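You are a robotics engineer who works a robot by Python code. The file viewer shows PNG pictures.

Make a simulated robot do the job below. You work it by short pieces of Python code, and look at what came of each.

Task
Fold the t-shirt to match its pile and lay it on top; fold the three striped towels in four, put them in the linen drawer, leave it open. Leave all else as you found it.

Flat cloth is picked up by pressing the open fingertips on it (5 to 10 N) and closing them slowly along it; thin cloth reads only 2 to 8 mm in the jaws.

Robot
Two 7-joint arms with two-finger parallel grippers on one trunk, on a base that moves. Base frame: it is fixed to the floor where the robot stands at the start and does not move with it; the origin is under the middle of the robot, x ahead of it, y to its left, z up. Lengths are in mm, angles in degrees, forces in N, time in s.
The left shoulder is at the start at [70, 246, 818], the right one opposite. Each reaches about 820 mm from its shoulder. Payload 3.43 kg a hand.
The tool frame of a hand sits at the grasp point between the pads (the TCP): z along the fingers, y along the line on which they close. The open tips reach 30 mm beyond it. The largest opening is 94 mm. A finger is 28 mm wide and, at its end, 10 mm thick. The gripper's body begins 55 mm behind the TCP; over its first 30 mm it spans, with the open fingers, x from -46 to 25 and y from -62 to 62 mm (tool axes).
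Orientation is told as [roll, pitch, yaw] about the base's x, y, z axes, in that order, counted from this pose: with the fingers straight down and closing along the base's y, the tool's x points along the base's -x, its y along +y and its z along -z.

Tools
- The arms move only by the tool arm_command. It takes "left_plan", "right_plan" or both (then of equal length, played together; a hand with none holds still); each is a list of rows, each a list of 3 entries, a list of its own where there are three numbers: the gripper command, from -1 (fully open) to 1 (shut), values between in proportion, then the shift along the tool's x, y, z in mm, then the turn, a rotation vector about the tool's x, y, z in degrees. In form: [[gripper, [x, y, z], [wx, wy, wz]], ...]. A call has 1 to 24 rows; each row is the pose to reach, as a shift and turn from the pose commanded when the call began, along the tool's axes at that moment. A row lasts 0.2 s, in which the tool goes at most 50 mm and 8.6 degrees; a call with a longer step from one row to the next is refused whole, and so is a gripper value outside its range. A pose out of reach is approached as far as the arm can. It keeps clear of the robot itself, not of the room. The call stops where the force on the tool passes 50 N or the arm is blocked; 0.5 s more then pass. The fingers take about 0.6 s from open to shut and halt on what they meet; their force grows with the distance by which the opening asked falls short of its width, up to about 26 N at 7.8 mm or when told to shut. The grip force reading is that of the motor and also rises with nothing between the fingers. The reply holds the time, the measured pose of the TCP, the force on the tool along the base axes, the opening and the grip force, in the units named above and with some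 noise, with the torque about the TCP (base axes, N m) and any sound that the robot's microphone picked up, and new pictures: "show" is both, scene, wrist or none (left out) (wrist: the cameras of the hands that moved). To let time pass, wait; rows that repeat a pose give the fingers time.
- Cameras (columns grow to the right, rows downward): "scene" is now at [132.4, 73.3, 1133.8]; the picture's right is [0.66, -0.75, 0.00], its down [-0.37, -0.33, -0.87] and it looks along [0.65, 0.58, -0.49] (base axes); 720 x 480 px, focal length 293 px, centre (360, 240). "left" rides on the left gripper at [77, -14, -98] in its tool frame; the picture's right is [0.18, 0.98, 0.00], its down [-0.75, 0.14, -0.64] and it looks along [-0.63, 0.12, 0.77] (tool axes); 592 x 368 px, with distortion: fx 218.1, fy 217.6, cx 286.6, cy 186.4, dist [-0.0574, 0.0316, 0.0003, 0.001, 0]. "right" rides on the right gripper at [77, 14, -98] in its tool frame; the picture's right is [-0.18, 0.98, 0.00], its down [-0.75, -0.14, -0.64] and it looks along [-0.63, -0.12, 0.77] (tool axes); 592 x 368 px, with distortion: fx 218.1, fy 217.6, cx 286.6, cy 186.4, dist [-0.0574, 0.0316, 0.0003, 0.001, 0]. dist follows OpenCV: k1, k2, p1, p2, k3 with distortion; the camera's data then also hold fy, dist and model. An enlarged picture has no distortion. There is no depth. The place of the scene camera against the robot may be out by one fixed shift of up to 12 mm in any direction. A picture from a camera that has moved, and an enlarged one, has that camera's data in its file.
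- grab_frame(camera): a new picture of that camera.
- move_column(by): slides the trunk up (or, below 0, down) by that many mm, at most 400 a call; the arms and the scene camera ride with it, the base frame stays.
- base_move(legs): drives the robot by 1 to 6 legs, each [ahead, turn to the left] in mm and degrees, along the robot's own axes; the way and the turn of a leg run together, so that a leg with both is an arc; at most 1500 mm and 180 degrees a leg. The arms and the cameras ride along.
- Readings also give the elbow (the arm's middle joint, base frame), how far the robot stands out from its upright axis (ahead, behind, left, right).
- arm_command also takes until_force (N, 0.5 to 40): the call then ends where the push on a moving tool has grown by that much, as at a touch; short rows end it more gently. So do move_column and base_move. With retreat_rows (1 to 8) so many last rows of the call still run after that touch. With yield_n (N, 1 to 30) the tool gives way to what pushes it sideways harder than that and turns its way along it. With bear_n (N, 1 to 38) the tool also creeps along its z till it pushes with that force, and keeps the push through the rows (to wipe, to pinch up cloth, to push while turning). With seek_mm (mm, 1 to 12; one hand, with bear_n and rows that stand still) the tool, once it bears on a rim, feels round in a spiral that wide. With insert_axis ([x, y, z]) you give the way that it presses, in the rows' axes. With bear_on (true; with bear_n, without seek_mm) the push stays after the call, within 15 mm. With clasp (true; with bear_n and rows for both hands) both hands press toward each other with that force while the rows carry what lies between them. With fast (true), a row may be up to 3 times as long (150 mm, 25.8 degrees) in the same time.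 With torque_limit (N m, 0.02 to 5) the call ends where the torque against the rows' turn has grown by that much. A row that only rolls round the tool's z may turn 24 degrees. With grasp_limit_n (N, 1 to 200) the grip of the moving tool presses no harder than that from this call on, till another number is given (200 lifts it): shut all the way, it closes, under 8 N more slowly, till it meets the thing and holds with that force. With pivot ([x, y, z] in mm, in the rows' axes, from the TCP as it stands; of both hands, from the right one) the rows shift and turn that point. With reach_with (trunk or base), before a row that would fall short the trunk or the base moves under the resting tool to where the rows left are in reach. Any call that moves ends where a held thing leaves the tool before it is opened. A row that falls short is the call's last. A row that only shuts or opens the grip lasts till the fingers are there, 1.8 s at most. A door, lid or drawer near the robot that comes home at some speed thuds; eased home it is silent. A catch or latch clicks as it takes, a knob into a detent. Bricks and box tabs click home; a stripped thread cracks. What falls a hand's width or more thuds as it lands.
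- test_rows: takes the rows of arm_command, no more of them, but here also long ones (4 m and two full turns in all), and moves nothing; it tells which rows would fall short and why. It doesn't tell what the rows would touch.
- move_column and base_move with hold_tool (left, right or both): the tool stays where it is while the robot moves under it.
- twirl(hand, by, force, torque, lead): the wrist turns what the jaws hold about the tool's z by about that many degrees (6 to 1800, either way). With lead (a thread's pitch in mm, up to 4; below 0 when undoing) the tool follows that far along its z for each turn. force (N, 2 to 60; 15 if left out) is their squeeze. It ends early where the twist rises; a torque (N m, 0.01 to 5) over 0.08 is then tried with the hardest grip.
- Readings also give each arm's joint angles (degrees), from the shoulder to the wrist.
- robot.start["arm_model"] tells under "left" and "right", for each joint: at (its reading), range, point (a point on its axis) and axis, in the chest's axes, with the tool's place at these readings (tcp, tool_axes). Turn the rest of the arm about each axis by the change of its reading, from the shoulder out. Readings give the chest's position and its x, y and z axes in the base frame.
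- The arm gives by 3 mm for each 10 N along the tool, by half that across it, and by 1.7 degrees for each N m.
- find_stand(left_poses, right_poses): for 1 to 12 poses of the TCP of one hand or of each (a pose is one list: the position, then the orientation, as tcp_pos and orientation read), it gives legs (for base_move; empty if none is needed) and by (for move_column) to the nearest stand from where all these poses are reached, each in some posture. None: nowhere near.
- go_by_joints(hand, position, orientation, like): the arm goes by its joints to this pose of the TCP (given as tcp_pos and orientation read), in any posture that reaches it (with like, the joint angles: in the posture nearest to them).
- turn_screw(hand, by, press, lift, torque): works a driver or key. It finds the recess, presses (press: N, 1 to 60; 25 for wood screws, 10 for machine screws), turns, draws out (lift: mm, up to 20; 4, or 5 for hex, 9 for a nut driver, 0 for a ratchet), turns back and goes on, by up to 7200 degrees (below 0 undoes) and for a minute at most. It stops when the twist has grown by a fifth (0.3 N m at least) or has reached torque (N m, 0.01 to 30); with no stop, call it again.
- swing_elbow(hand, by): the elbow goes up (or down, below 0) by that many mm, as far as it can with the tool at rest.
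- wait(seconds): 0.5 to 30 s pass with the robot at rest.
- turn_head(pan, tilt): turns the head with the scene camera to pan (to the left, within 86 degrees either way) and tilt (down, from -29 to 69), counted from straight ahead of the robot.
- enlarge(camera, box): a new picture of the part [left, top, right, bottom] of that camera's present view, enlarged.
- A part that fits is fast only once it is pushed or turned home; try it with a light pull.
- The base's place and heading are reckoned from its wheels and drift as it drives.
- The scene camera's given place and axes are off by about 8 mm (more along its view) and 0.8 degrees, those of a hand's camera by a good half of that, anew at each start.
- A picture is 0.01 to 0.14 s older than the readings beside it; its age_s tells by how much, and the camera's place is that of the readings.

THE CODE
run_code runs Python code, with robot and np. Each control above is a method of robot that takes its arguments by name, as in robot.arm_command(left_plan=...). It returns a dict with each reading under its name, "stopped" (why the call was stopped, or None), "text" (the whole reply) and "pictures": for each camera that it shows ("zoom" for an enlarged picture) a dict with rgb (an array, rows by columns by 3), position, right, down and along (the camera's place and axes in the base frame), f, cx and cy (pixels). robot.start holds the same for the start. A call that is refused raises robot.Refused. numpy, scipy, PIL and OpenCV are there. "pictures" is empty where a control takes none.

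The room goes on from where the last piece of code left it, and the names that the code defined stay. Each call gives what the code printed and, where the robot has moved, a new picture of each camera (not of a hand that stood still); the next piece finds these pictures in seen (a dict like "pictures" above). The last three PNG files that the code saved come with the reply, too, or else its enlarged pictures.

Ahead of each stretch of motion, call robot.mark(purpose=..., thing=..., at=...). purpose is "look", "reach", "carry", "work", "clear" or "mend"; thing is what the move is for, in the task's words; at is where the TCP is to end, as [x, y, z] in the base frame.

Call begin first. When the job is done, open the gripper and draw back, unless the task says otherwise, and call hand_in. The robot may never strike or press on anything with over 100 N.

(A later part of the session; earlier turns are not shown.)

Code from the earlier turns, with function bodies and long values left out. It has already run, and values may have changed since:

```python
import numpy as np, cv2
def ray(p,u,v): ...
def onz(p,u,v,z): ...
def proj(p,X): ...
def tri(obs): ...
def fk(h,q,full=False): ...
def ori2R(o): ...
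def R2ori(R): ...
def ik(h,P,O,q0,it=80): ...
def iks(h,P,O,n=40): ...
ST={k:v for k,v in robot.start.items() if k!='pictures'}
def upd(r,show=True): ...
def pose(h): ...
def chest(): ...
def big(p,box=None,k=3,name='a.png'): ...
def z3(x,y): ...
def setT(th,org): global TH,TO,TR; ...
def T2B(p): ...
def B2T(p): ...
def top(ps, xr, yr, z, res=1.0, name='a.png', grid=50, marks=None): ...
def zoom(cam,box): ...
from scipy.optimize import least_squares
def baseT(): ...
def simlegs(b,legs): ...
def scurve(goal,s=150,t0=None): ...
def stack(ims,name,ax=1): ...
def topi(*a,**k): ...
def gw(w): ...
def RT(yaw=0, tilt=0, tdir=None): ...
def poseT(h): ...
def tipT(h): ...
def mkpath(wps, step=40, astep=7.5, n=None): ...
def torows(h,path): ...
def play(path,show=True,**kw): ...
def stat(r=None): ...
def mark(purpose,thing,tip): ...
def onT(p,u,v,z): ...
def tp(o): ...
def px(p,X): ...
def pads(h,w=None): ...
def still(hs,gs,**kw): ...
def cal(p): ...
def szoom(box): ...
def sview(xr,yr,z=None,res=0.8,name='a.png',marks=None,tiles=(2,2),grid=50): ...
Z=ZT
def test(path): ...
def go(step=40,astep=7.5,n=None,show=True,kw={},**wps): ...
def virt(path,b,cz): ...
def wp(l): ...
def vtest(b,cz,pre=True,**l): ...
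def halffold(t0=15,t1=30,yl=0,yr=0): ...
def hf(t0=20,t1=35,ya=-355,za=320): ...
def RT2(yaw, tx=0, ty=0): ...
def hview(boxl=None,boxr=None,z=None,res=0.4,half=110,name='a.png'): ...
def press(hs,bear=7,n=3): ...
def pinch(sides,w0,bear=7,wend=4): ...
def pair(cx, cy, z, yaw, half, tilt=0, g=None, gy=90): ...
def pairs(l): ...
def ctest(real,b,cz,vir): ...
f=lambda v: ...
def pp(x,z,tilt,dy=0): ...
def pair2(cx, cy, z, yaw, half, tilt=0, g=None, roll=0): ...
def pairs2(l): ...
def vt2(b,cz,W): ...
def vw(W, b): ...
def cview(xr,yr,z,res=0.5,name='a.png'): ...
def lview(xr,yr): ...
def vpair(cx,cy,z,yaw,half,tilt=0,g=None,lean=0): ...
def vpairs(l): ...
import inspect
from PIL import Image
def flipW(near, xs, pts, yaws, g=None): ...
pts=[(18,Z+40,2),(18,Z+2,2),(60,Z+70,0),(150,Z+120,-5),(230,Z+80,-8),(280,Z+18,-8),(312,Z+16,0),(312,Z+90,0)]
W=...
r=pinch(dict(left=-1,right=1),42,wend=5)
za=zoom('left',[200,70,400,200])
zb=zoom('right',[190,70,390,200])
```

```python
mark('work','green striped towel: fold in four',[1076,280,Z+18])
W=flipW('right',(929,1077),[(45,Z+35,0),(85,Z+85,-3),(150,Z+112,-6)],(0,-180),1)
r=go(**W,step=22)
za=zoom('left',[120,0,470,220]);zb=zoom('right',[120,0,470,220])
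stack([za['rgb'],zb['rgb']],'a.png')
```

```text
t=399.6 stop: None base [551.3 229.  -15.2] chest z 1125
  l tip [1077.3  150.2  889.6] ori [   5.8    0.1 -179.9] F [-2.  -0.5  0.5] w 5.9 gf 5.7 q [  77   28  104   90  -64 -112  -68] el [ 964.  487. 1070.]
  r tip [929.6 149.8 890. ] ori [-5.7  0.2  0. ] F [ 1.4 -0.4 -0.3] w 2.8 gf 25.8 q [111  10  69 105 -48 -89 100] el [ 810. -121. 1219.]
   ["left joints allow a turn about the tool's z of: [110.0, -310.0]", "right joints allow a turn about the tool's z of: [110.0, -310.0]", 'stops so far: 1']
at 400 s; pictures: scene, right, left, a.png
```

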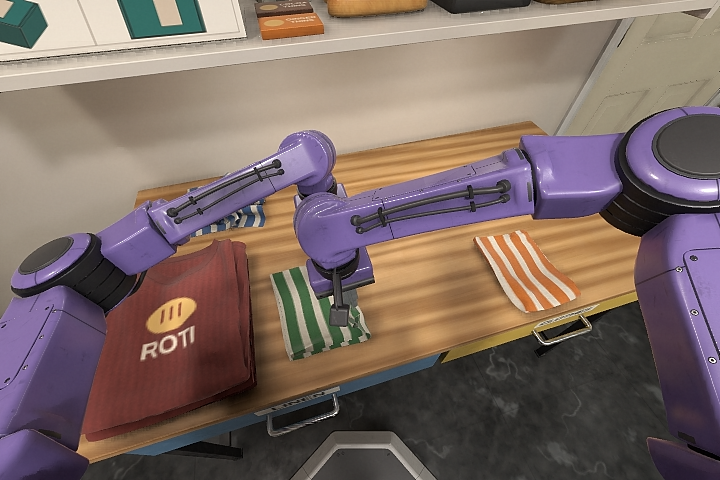

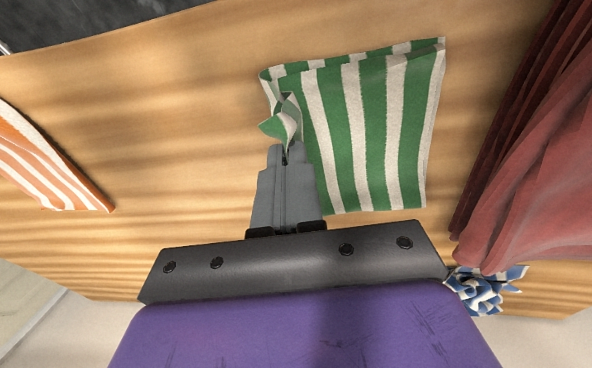

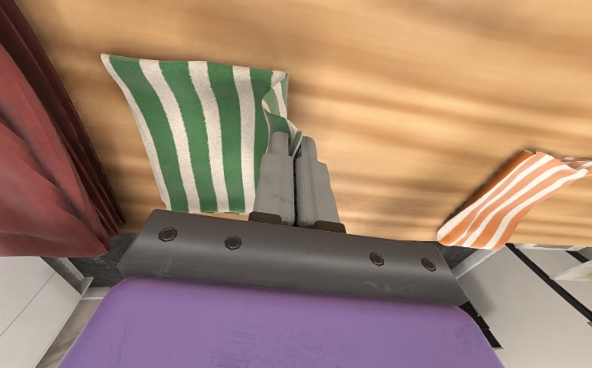

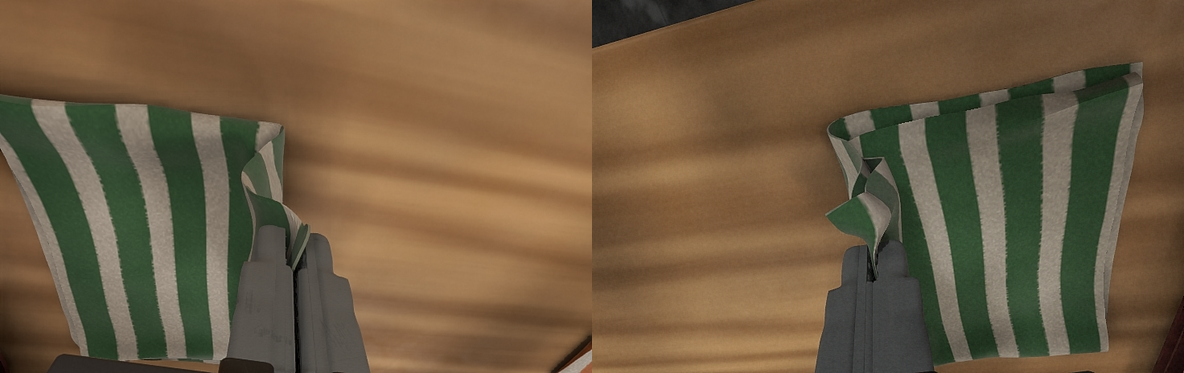

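```python
W=flipW('right',(926,1074),[(205,Z+88,-10),(250,Z+48,-10),(272,Z+22,-10)],(0,-180),1)
r=go(**W,step=20)
hview(z=Z+4,half=90,res=0.33)
za=zoom('left',[150,30,450,220]);zb=zoom('right',[150,30,450,220])
stack([za['rgb'],zb['rgb']],'b.png')
```

```text
t=402.1 stop: None base [551.3 229.  -15.2] chest z 1125
  l tip [1074.4  273.1  803. ] ori [  10.1    0.  -179.9] F [-3.  -0.7  0.5] w 3.4 gf 26.1 q [ 60  52 109 104 -75 -96 -86] el [ 908.  603. 1033.]
  r tip [925.9 271.4 802.8] ori [-10.2   0.1   0. ] F [3.1 0.1 0.6] w 2.8 gf 25.9 q [100 -19  65  80 -51 -89 105] el [ 836.   18. 1157.]
   ["left joints allow a turn about the tool's z of: [90.0, -260.0]", "right joints allow a turn about the tool's z of: [40.0, -300.0]", 'stops so far: 1']
at 402 s; pictures: scene, right, left, a.png, b.png
```

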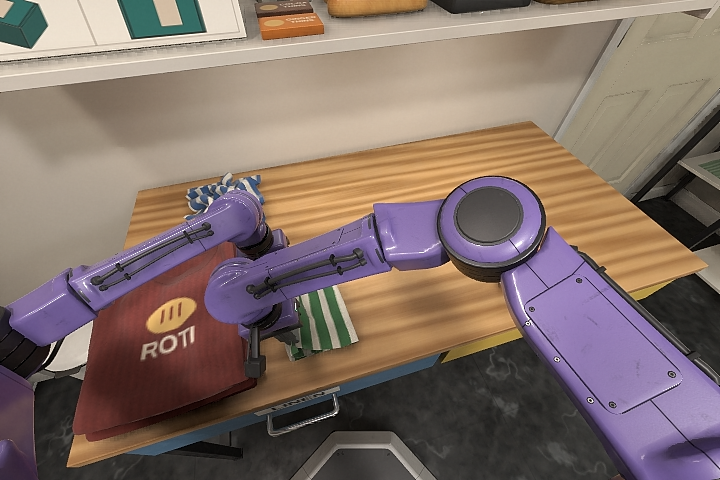

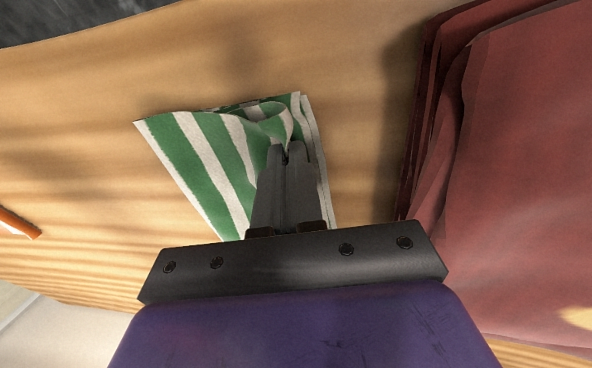

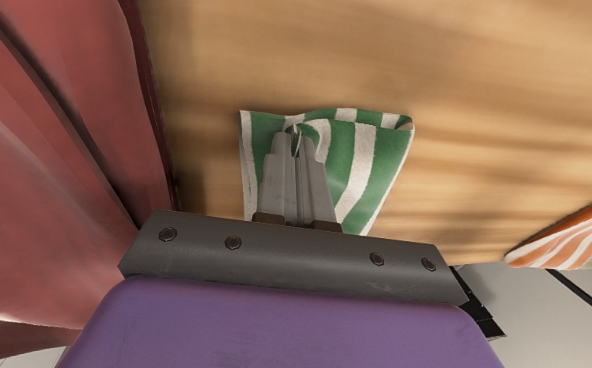

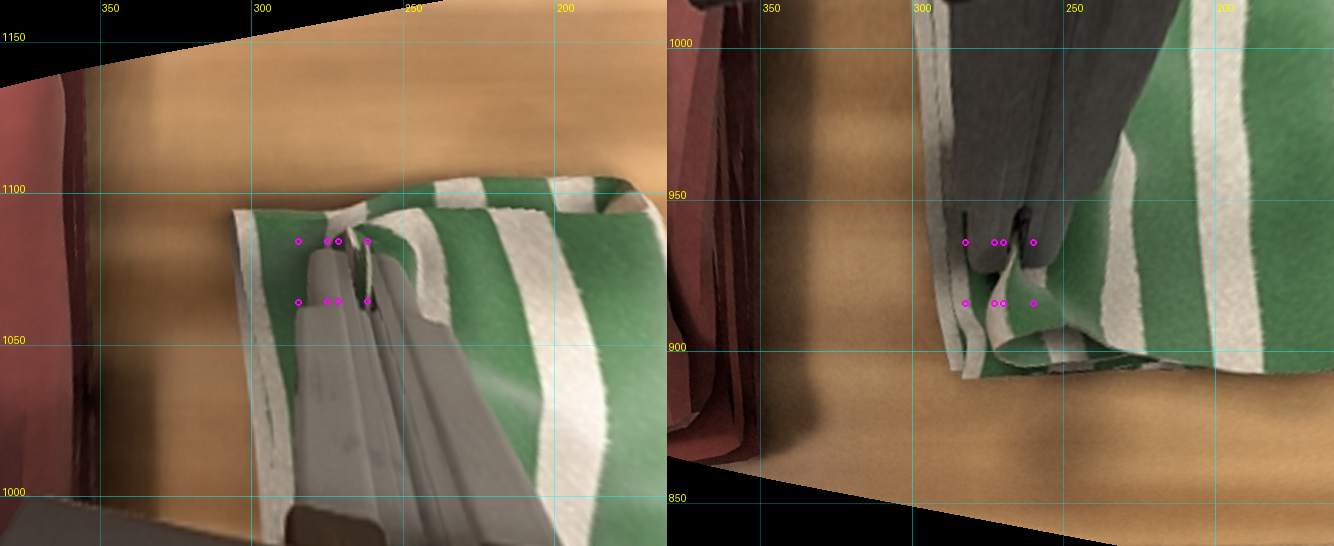

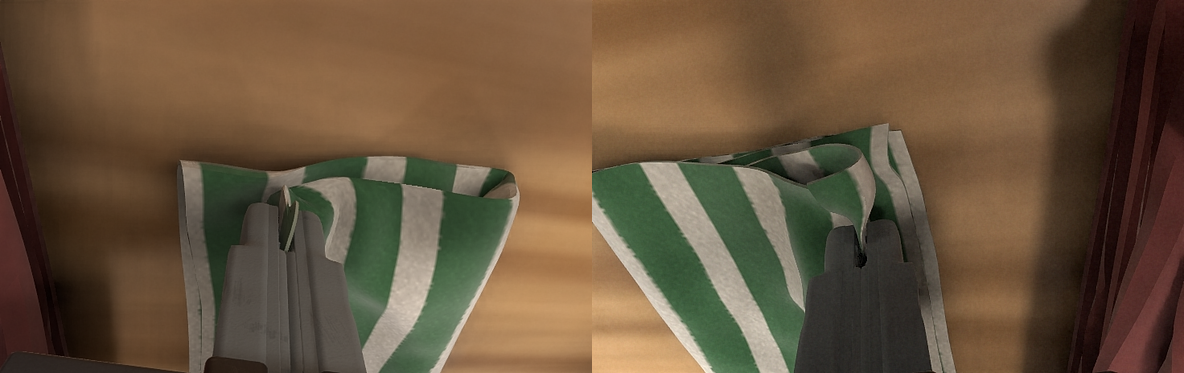

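```python
W1=dict(left=[((1074,280,Z+19),RT(-180,-10,90),1)],right=[((926,271,Z+19),RT(0,-10,90),1)])
W2=dict(left=[((1074,290,Z+18),RT(-180,-6,90),gw(22)),((1074,316,Z+18),RT(-180,0,90),gw(22)),((1080,312,Z+90),RT(-175,0,90),gw(22))],
        right=[((926,281,Z+18),RT(0,-6,90),gw(22)),((926,305,Z+18),RT(0,0,90),gw(22)),((915,285,Z+90),RT(5,0,90),gw(22))])
ok=test(mkpath({h:W1[h]+W2[h] for h in W1},18,7));print(ok)
if ok:
    go(**W1,show=False)
    mark('clear','green striped towel',[1080,312,Z+90])
    still(['left','right'],[gw(22)])
    r=go(**W2,step=18,astep=7)
    za=zoom('left',[200,20,500,220]);zb=zoom('right',[100,20,400,220])
    stack([za['rgb'],zb['rgb']],'b.png')
```

```text
True
t=405.6 stop: None base [551.3 229.  -15.2] chest z 1124
  l tip [1079.9  311.5  871.3] ori [   0.3    0.1 -175.3] F [-0.  -0.5  0.2] w 22.3 gf 0.0 q [  71   53  107  106  -62 -116  -70] el [ 918.  606. 1070.]
  r tip [915.2 284.4 870.9] ori [ 0.2 -0.1  4.6] F [-0.3  0.1 -0.5] w 21.7 gf 0.1 q [104  -9  74  91 -51 -86 101] el [ 835.  -28. 1186.]
   ["left joints allow a turn about the tool's z of: [120.0, -250.0]", "right joints allow a turn about the tool's z of: [80.0, -310.0]", 'stops so far: 1']
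at 406 s; pictures: scene, right, left, b.png
```

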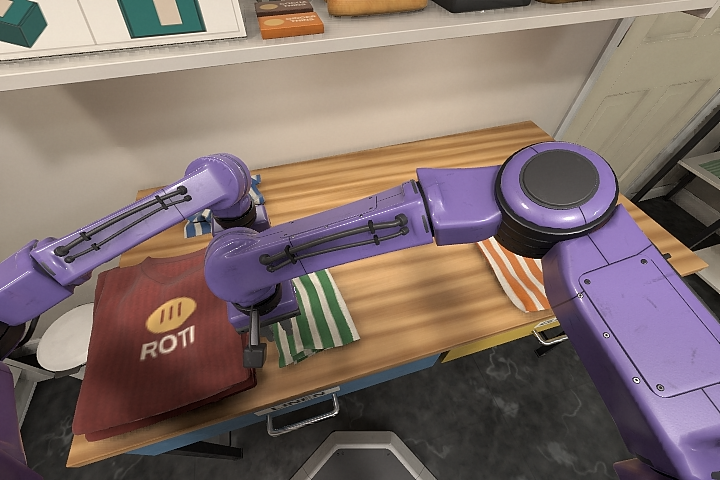

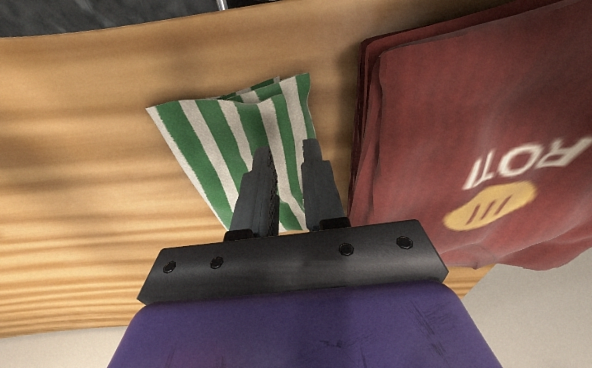

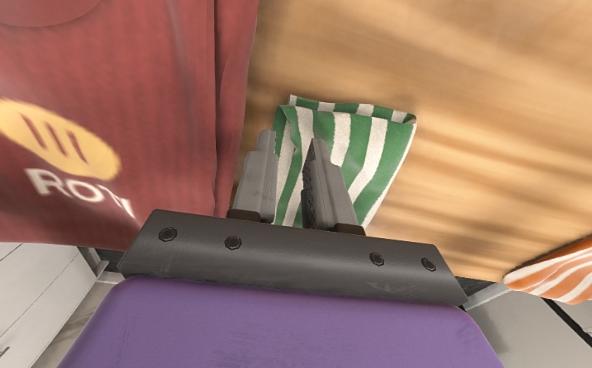

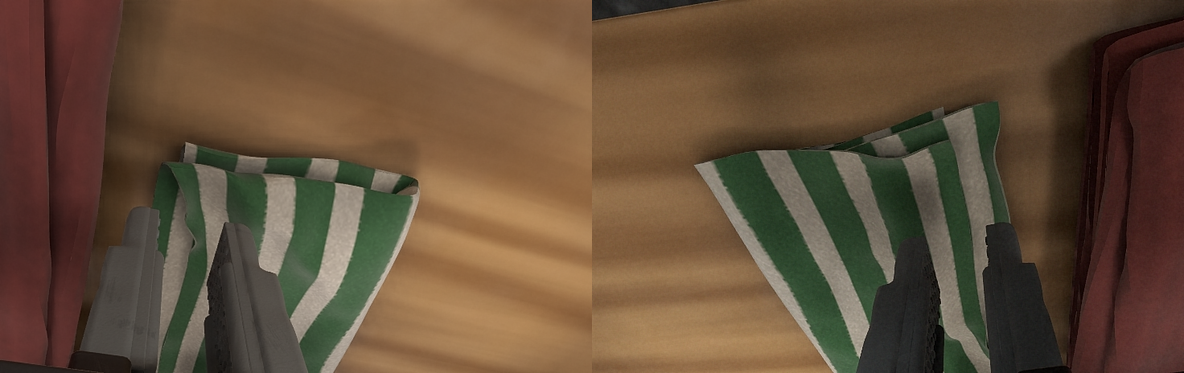

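```python
pl=robot.grab_frame(camera='left')['pictures']['left'];pr=robot.grab_frame(camera='right')['pictures']['right']
za=zoom('left',[250,80,430,230]);zb=zoom('right',[135,60,335,235])
stack([topi([za],(980,1130),(130,350),Z+10,0.33),topi([zb],(860,1010),(130,350),Z+10,0.33)],'a.png')
zc=zoom('left',[255,85,335,165]);Image.fromarray(zc['rgb']).save('b.png')
zs=szoom([255,260,375,380]);Image.fromarray(zs['rgb']).save('c.png')
```

```text
at 406 s; pictures: a.png, b.png, c.png
```

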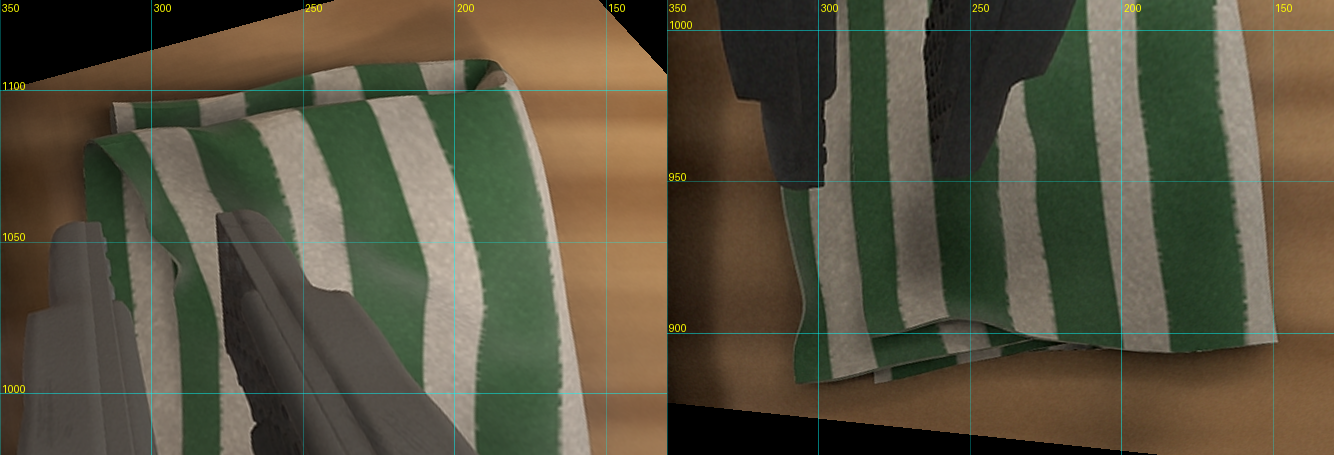

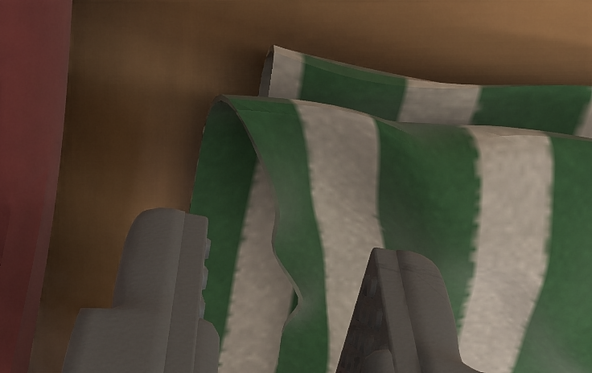

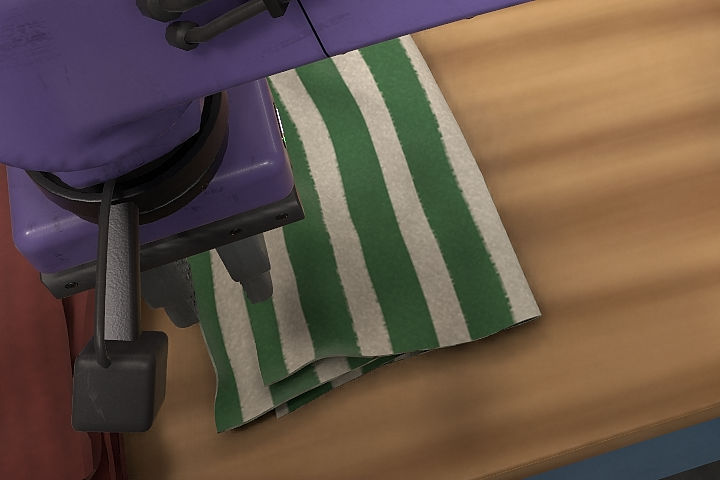

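```python
legs=[[25,27],[112,0]]
goal=simlegs(baseT(),legs);print(goal)
Wg=dict(left=[((1160,500,Z+150),RT(-90,5,0),gw(38))],right=[((1160,290,Z+150),RT(90,5,0),gw(38))])
Wp=dict(left=[((1160,500,Z+150),RT(-90,5,0)),((1289,498,Z+3),RT(-90,1.5,0))],right=[((1160,290,Z+150),RT(90,5,0)),((1295,330,Z+3),RT(90,1.5,0))])
W=vw(Wg,goal);print(W['left'][0][0],W['right'][0][0])
print(ctest(W,goal,1125,Wp)[:400])
pa=mkpath(W,35,7.5);print(test(pa))
```

```text
[685.7 251.2  11.8]
[1086.9  235.4  931. ] [991.5  48.3 931. ]
every row is in reach
True
at 406 s; pictures: scene
```

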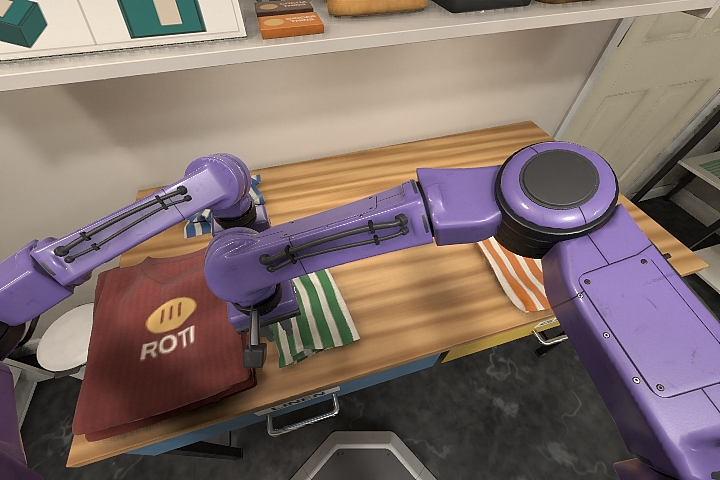

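```python
Wg=dict(left=[((1150,500,Z+125),RT(-90,5,0),gw(38))],right=[((1150,290,Z+125),RT(90,5,0),gw(38))])
mark('reach','blue striped towel: near corners',[1289,498,Z+30])
r=go(**vw(Wg,goal),step=35,show=False)
r=upd(robot.base_move(legs=legs),False);stat(r)
ps=sview((1200,1540),(220,620),res=0.4,z=Z+3,tiles=(1,2))
```

```text
t=411.7 stop: None base [682.3 246.5  11.9] chest z 1125
  l tip [1146.8  504.3  906.2] ori [  4.8   0.1 -89.4] F [ 0.4 -0.6  0. ] w 38.8 gf 0.1 q [  84   44   98  104  -61 -111   -6] el [ 882.  730. 1103.]
  r tip [1147.8  295.8  906.6] ori [-4.9  0.2 90.5] F [-0.5  0.2  0.4] w 37.8 gf 0.0 q [  98   30   81  106  -58 -101   28] el [1084.  -35. 1159.]
   ['stops so far: 1']
at 412 s; pictures: scene, right, left, a.png
```

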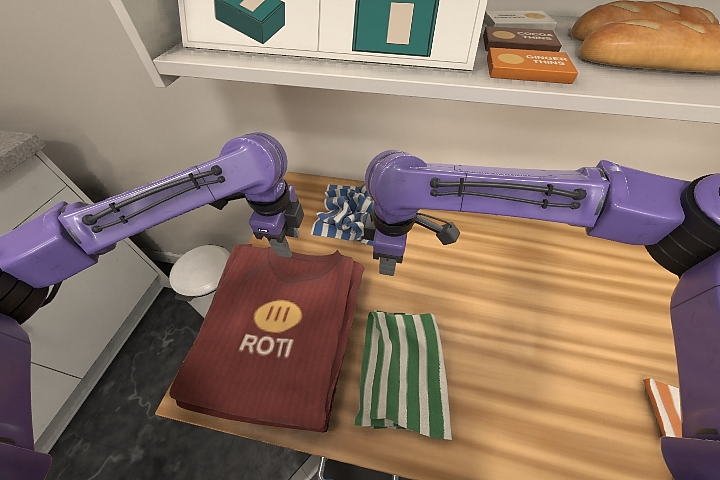

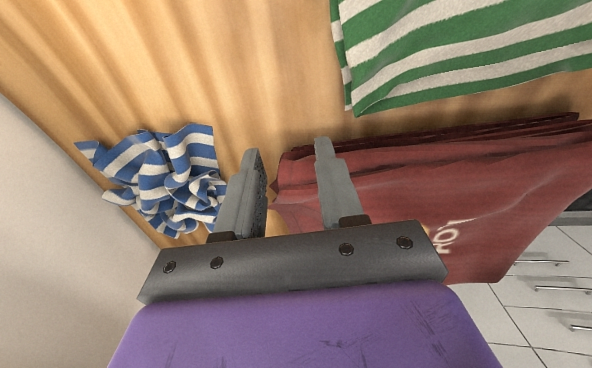

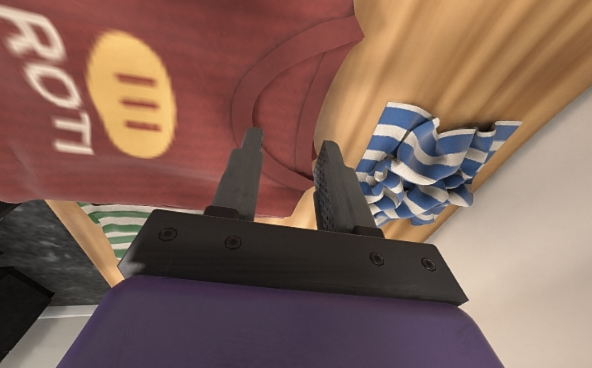

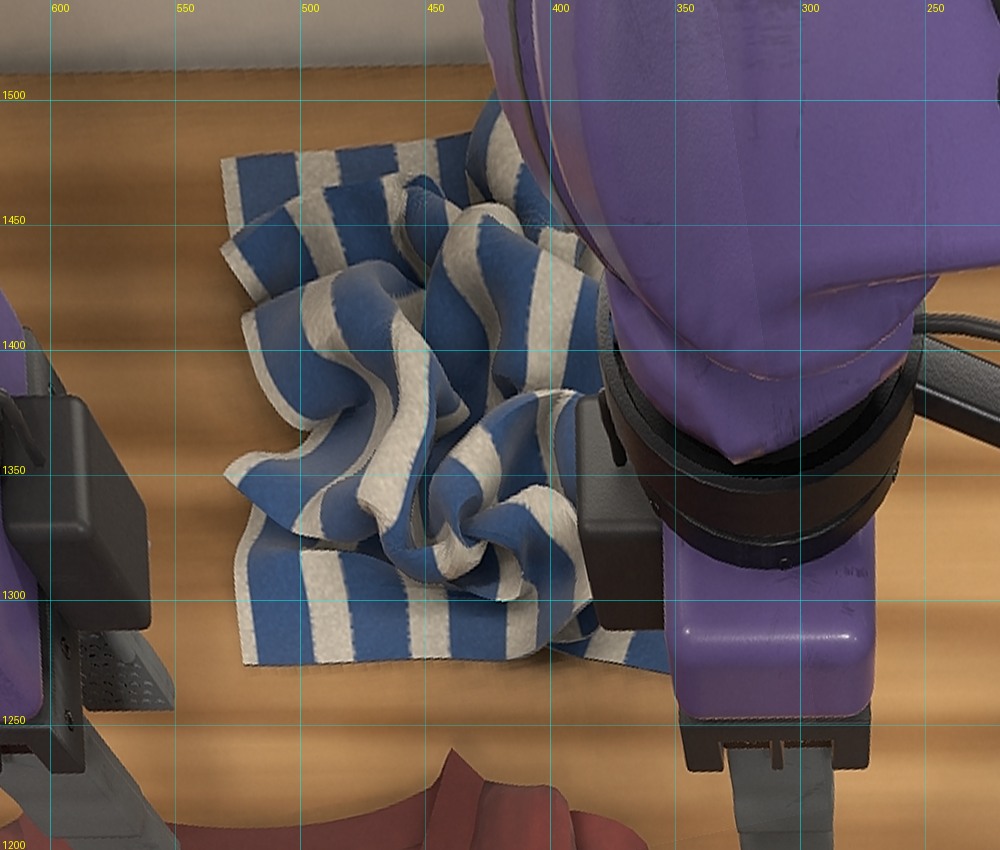

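```python
zl=zoom('left',[350,80,470,190]);zr=zoom('right',[130,105,240,200])
stack([topi([zl],(1220,1380),(420,570),Z+2,0.25),topi([zr],(1220,1380),(270,420),Z+2,0.25)],'a.png')
stack([np.array(Image.fromarray(zl['rgb']).resize((650,600),Image.LANCZOS)),np.array(Image.fromarray(zr['rgb']).resize((690,600),Image.LANCZOS))],'b.png')
_=cview((850,1150),(100,380),Z+8,0.45,'c.png')
```

```text
at 412 s; pictures: a.png, b.png, c.png
```

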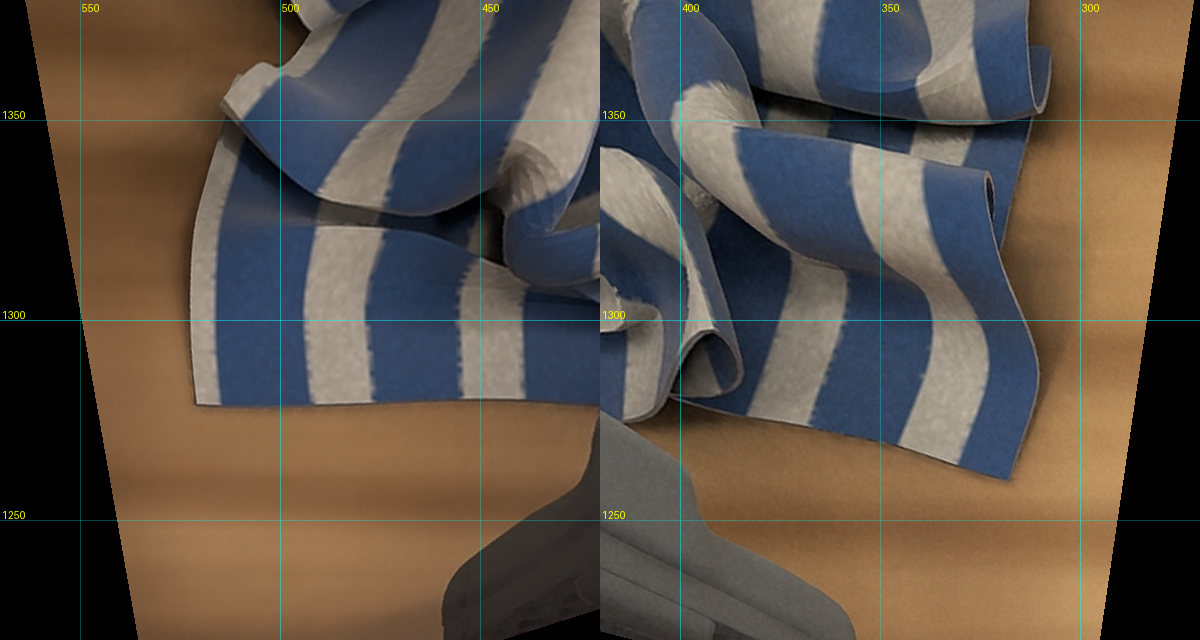

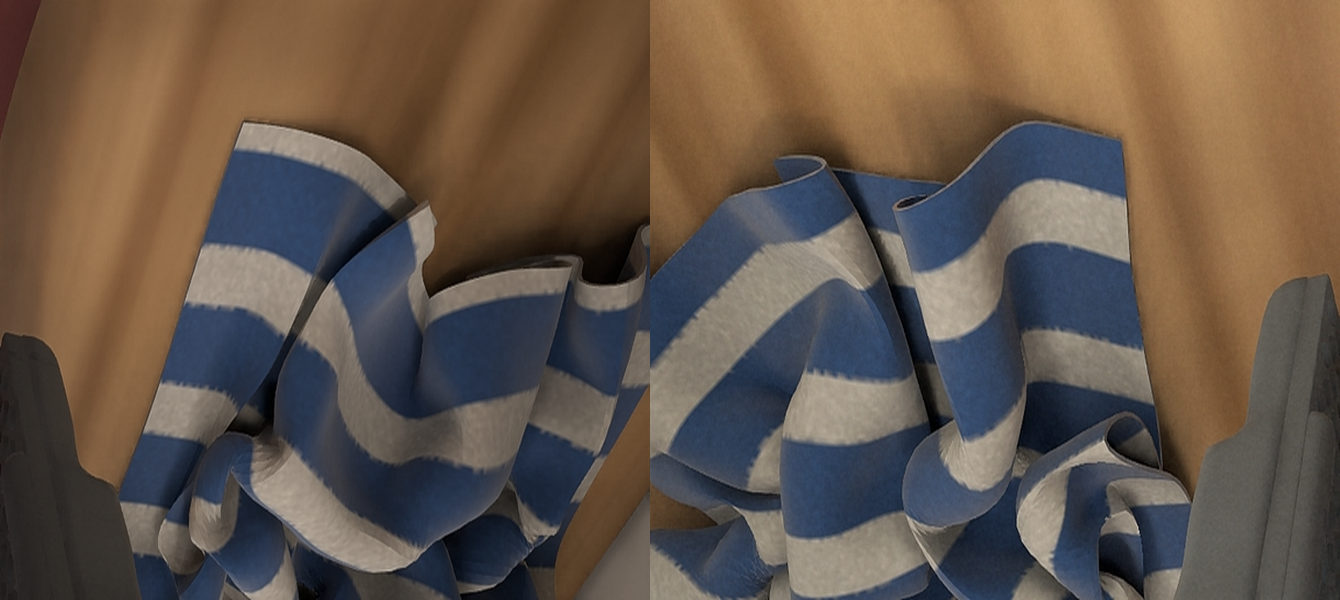

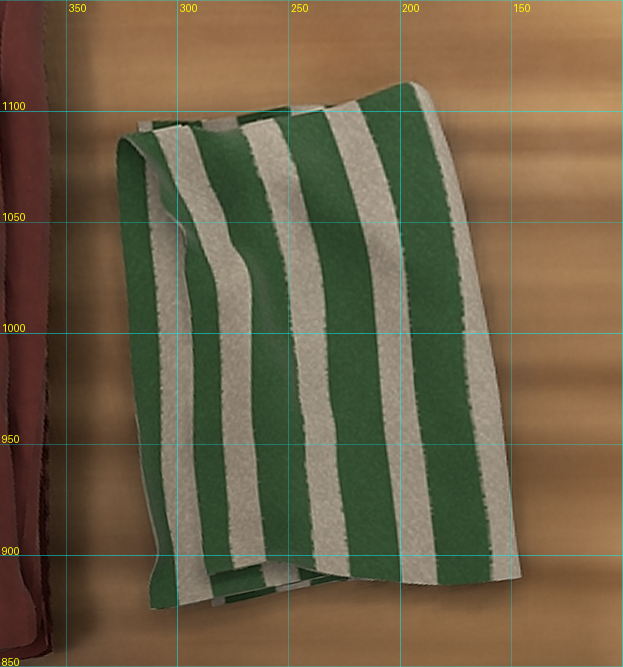

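```python
r=go(left=[((1262,501,Z+108),RT(-90,3,0),gw(38)),((1290,499,Z+70),RT(-90,1.5,0),gw(38)),((1292,499,Z+30),RT(-90,1.5,0),gw(38))],
     right=[((1250,322,Z+100),RT(80,3,-10),gw(34)),((1274,334,Z+65),RT(74,1.5,-16),gw(34)),((1276,335,Z+30),RT(74,1.5,-16),gw(34))],step=28)
hview(z=Z+2,half=70,res=0.27)
```

```text
t=414.6 stop: None base [682.3 246.5  11.9] chest z 1125
  l tip [1292.4  499.   810.7] ori [  1.4  -0.2 -89.8] F [-0.1 -0.8  0.5] w 38.8 gf 0.1 q [  77   12   99   47  -72 -101  -36] el [ 968.  598. 1064.]
  r tip [1277.3  333.7  810.3] ori [-1.4 -0.1 74.1] F [ 0.1 -0.2  0.2] w 34.7 gf 0.0 q [ 85  11  81  60 -62 -94  16] el [1089.   61. 1095.]
   ["left joints allow a turn about the tool's z of: [130.0, -210.0]", "right joints allow a turn about the tool's z of: [190.0, -190.0]", 'stops so far: 1']
at 415 s; pictures: scene, right, left, a.png
```

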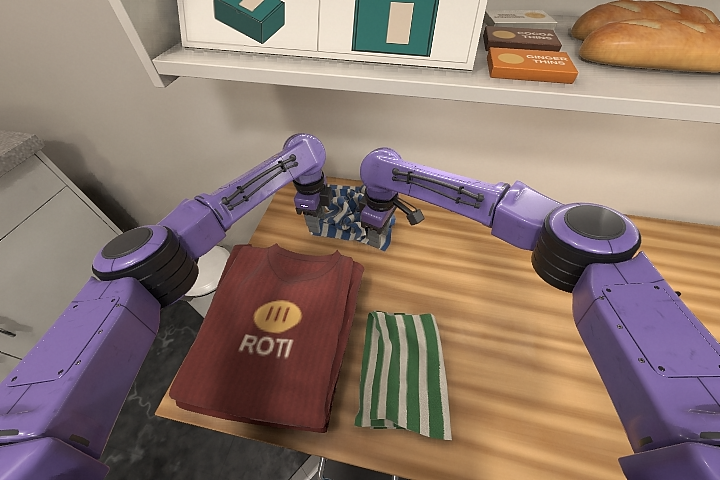

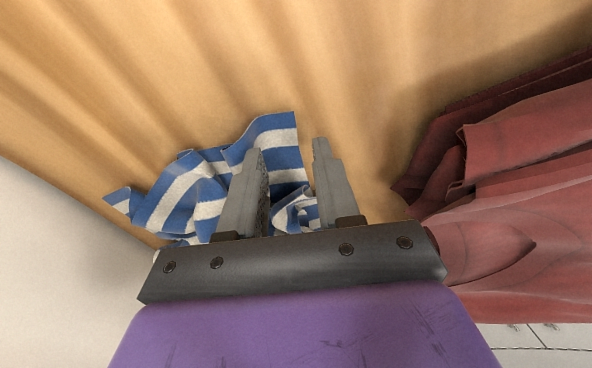

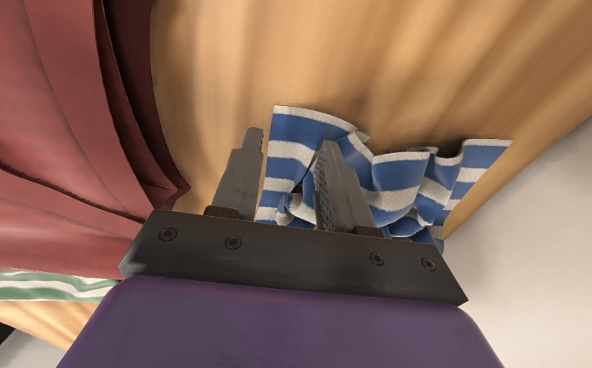

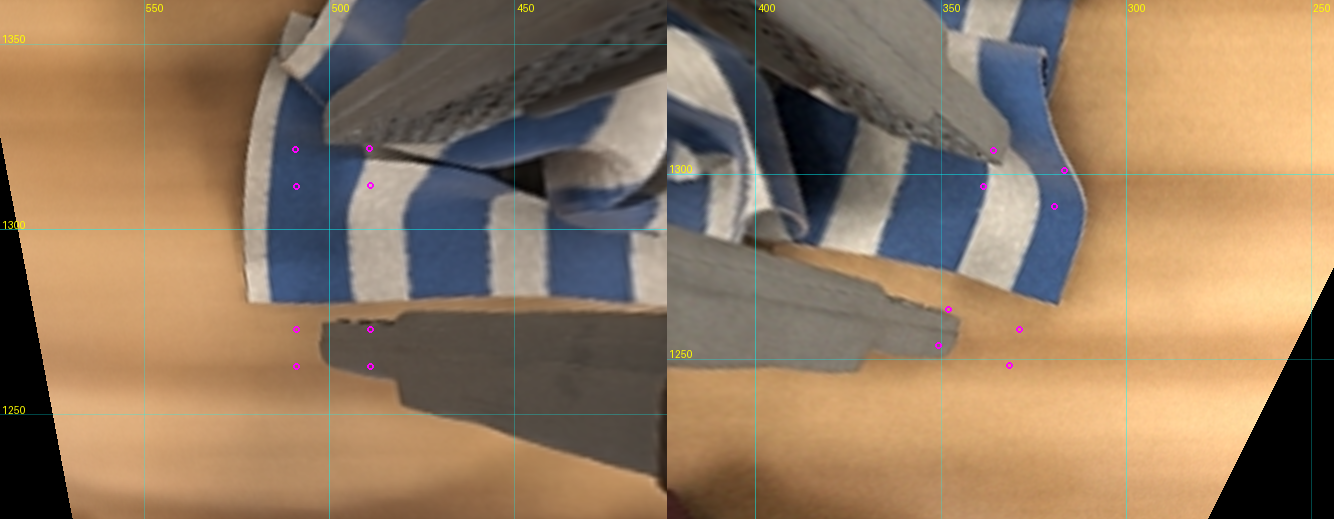

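```python
mark('work','blue striped towel: pinch two corners',[1292,500,Z])
r=go(left=[((1292,500,Z+4),RT(-90,1.5,0),gw(34))],right=[((1280.5,335,Z+4),RT(74,1.5,-16),gw(34))],step=12,show=False)
r=press(['left','right']);stat(r)
r=pinch(dict(left=1,right=-1),34,wend=4)
za=zoom('left',[220,80,380,200]);zb=zoom('right',[210,80,370,200])
stack([za['rgb'],zb['rgb']],'a.png')
```

```text
t=417.0 stop: None base [682.3 246.5  11.9] chest z 1125
  l tip [1291.7  499.8  782. ] ori [  1.8   0.2 -90.2] F [0.4 0.  4.4] w 31.6 gf 0.1 q [ 75  11  97  44 -74 -97 -40] el [ 967.  591. 1054.]
  r tip [1280.7  335.4  781.1] ori [-1.8 -0.1 74.2] F [-0.2 -0.8  8.8] w 34.7 gf 0.0 q [ 83   8  79  55 -64 -90  12] el [1085.   73. 1082.]
   ["left joints allow a turn about the tool's z of: [130.0, -210.0]", "right joints allow a turn about the tool's z of: [190.0, -180.0]", 'stops so far: 1']
t=418.5 stop: None base [682.3 246.5  11.9] chest z 1125
  l tip [1306.7  499.5  781.8] ori [  1.9   0.  -90.3] F [-2.  -1.1  5.8] w 1.9 gf 25.9 q [ 76   5  97  33 -74 -95 -46] el [ 976.  561. 1057.]
  r tip [1293.6  331.5  781.5] ori [-1.5  0.3 73.9] F [-2.3  0.4  6.3] w 3.1 gf 4.0 q [ 82   6  79  50 -63 -91   9] el [1084.   82. 1080.]
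   ["left joints allow a turn about the tool's z of: [120.0, -220.0]", "right joints allow a turn about the tool's z of: [170.0, -180.0]", 'stops so far: 1']
at 418 s; pictures: scene, right, left, a.png
```

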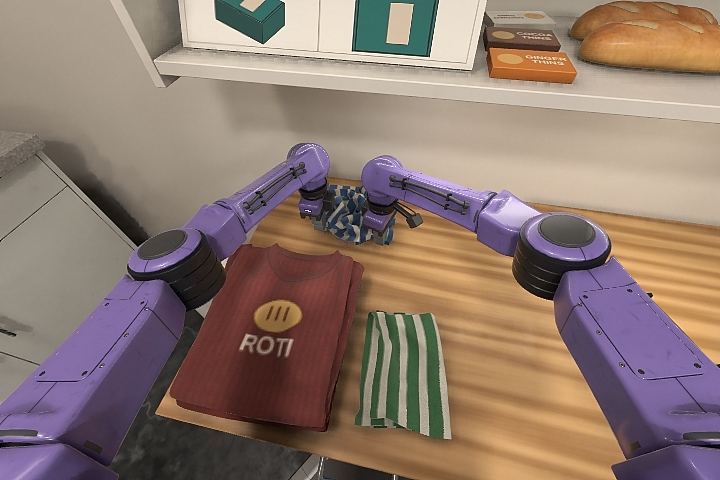

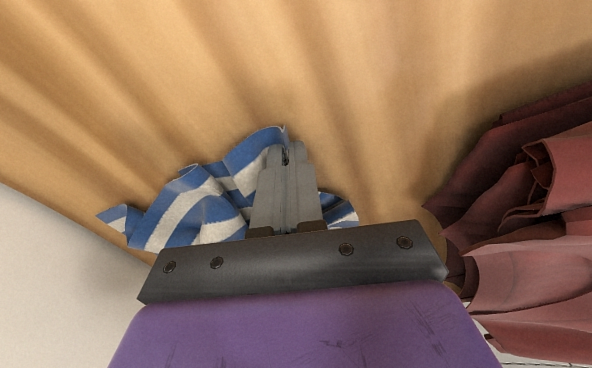

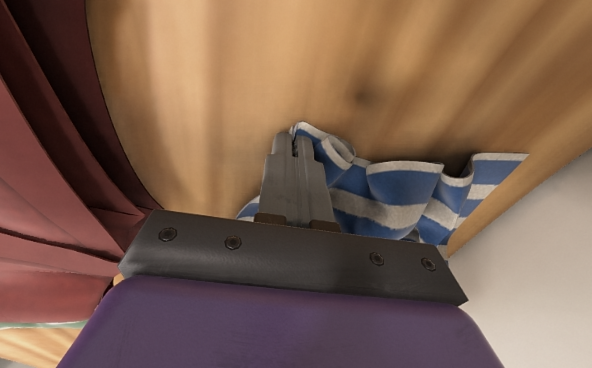

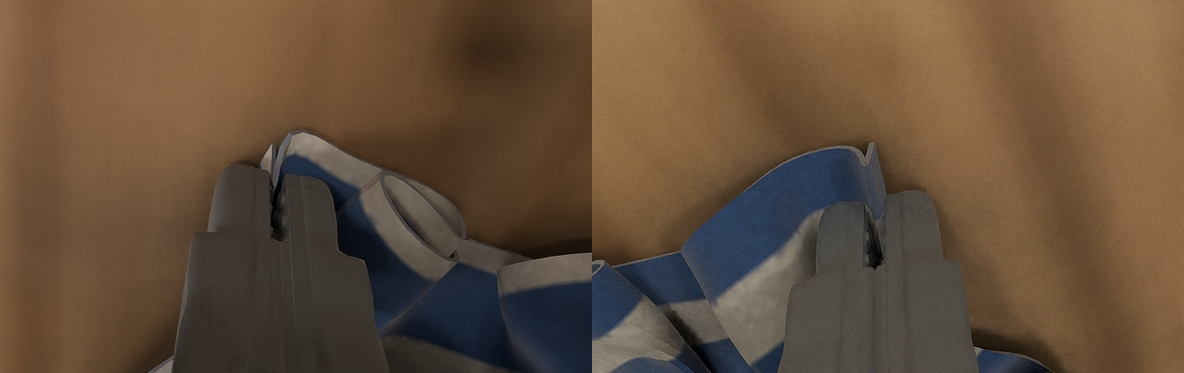

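```python
W=dict(left=[((1305,500,Z+25),RT(-90,2,0),1)],right=[((1293,328,Z+25),RT(76,2,-10),1)])
P=pairs2([(1310,375,Z+90,-2,95,14,1),(1310,230,Z+130,0,108,30,1),(1280,95,Z+175,4,114,38,1),(1225,70,Z+270,6,116,42,1),(1175,70,Z+370,8,116,50,1),(1150,75,Z+450,8,116,56,1),(1115,90,Z+520,10,116,58,1)])
W={h:W[h]+P[h] for h in W}
pa=mkpath(W,30,6.5);print(test(pa),len(pa['left']))
```

```text
True 28
at 418 s; pictures: scene
```

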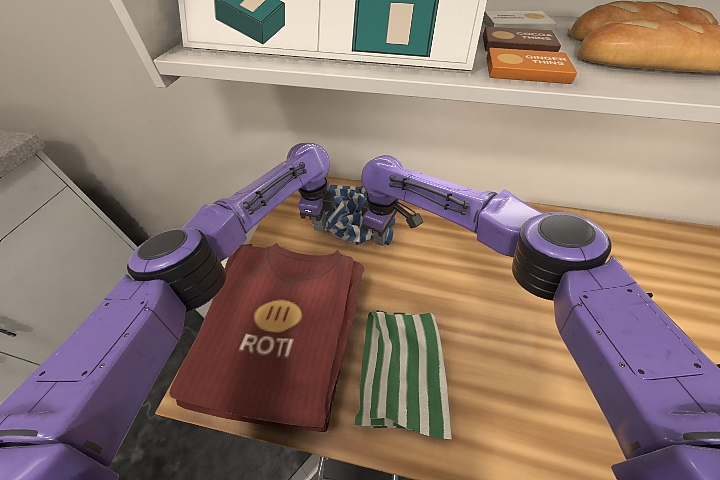

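```python
mark('work','blue striped towel: draw it clear of the pile and lift it',[1115,205,Z+520])
r=go(**{h:W[h][:5] for h in W},step=30,astep=6.5)
```

```text
t=423.2 stop: None base [682.3 246.5  11.9] chest z 1126
  l tip [1216.2  183.9 1046. ] ori [ 41.5   0.4 -83.9] F [ 1.5 -1.8 -0.9] w 1.9 gf 25.6 q [ 100   -9   96   82  -86 -112   30] el [ 984.  490. 1176.]
  r tip [1237.6  -46.5 1046.4] ori [-42.2   0.   96.1] F [-0.1 -0.8  1.4] w 3.1 gf 3.8 q [111 101  87 132 -82 -85 -27] el [ 839. -264. 1115.]
   ["left joints allow a turn about the tool's z of: [200.0, -140.0]", "right joints allow a turn about the tool's z of: [190.0, -140.0]", 'stops so far: 1']
at 423 s; pictures: scene, right, left
```

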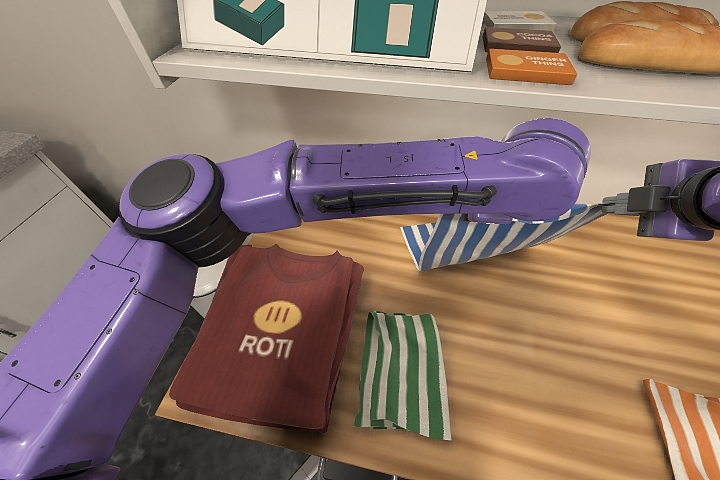

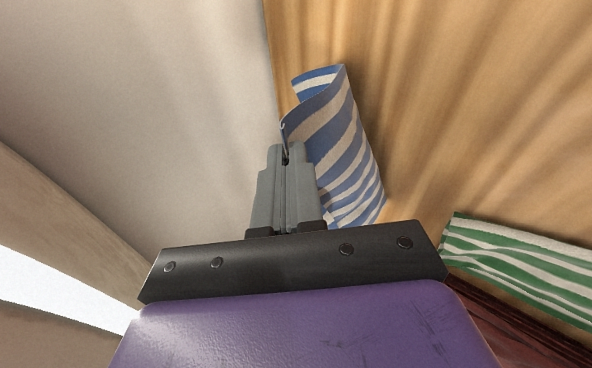

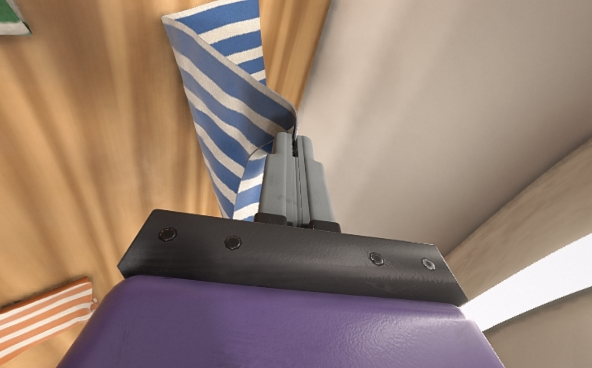

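```python
P2=pairs2([(1175,70,Z+370,8,116,50,1),(1150,75,Z+450,8,116,56,1),(1110,105,Z+515,10,116,56,1),(1025,215,Z+520,12,116,36,1)])
r=go(**P2,step=30,astep=6.5)
b=baseT()
def rcurve(goal,s1,s2):
    b=baseT()
    f=lambda v:simlegs(b,[[s1,v[0]],[v[1],0],[s2,goal[2]-b[2]-v[0]]])[:2]-np.array(goal[:2])
    v=least_squares(f,[40,-150]).x
    return [[s1,float(v[0])],[float(v[1]),0],[s2,float(goal[2]-b[2]-v[0])]]
for s in(-40,-70,-100): print(rcurve((468,50,0),s,s))
```

```text
15 rows: left hand would fall short: row 14, 15 (row 14: the arm would meet the robot's body; short by 30.0 mm and 4.0 degrees; the last pose is in reach with the trunk moved by -50.0 mm; with reach_with the robot looks for a place from which the rows are in reach)
Traceback (most recent call last):
  File "code149", line 3, in <module>
    r=go(**P2,step=30,astep=6.5)
  File "code30", line 8, in go
    assert test(pa),'not in reach'
           ~~~~^^^^
AssertionError: not in reach
at 423 s; pictures: scene
```

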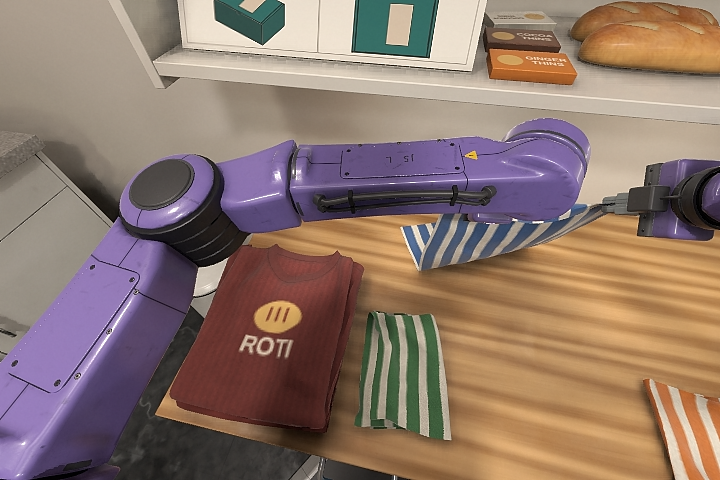

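```python
def rcurve(goal,s1,s2):
    b=baseT()
    f=lambda v:simlegs(b,[[s1,v[0]],[v[1],0],[s2,goal[2]-b[2]-v[0]]])[:2]-np.array(goal[:2])
    v=least_squares(f,[40,-150]).x
    return [[s1,float(v[0])],[float(v[1]),0],[s2,float(goal[2]-b[2]-v[0])]]
for s in(-40,-70,-100): print(rcurve((468,50,0),s,s))
for last in [(1085,215,Z+515,12,116,36,1),(1060,215,Z+510,12,116,25,1),(1100,190,Z+510,12,116,45,1)]:
    P2=pairs2([(1175,70,Z+370,8,116,50,1),(1150,80,Z+450,8,116,54,1),(1120,120,Z+505,10,116,50,1),last])
    print(last,test(mkpath(P2,30,6.5)))
```

```text
[[-40, 36.15253343694073], [-216.50993151586712, 0], [-40, -48.052533436940735]]
[[-70, 41.42977103641368], [-161.19832754648203, 0], [-70, -53.32977103641369]]
[[-100, 48.09853246212455], [-105.95245196677998, 0], [-100, -59.99853246212456]]
(1085, 215, 1296, 12, 116, 36, 1) True
(1060, 215, 1291, 12, 116, 25, 1) True
(1100, 190, 1291, 12, 116, 45, 1) True
at 423 s; pictures: scene
```

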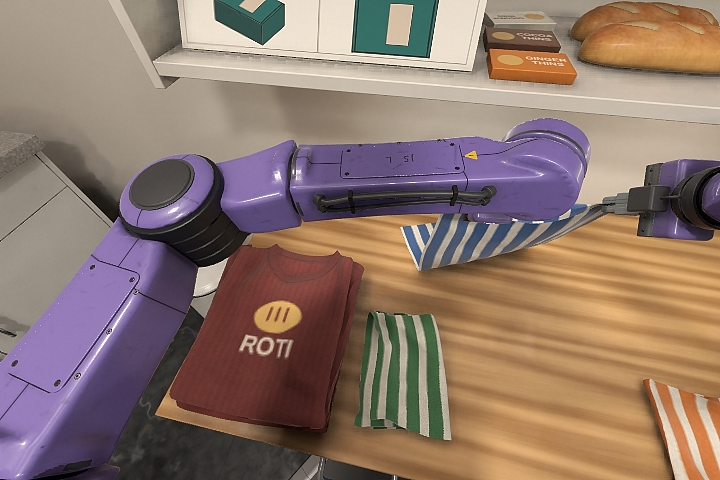

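```python
P2=pairs2([(1175,70,Z+370,8,116,50,1),(1150,80,Z+450,8,116,54,1),(1120,120,Z+505,10,116,48,1),(1060,230,Z+512,12,116,25,1)])
r=go(**P2,step=30,astep=6.5)
print(ST['stands out'])
```

```text
t=426.8 stop: None base [682.3 246.5  11.9] chest z 1124
  l tip [1033.9  344.2 1292.4] ori [ 25.4   0.  -78.2] F [ 0.8 -1.2 -0.3] w 1.9 gf 26.0 q [ 139   20  104   92  -10 -142   44] el [ 858.  615. 1342.]
  r tip [1083.9  116.4 1294.4] ori [-25.2  -0.3 101.7] F [-0.7 -0.3  0.2] w 3.1 gf 4.1 q [ 148   54   94  107   -1 -148   30] el [ 947. -166. 1290.]
   ["left joints allow a turn about the tool's z of: [230.0, -160.0]", "right joints allow a turn about the tool's z of: [160.0, -210.0]", 'stops so far: 1']
[380.0, 270.0, 390.0, 530.0]
at 427 s; pictures: scene, right, left
```

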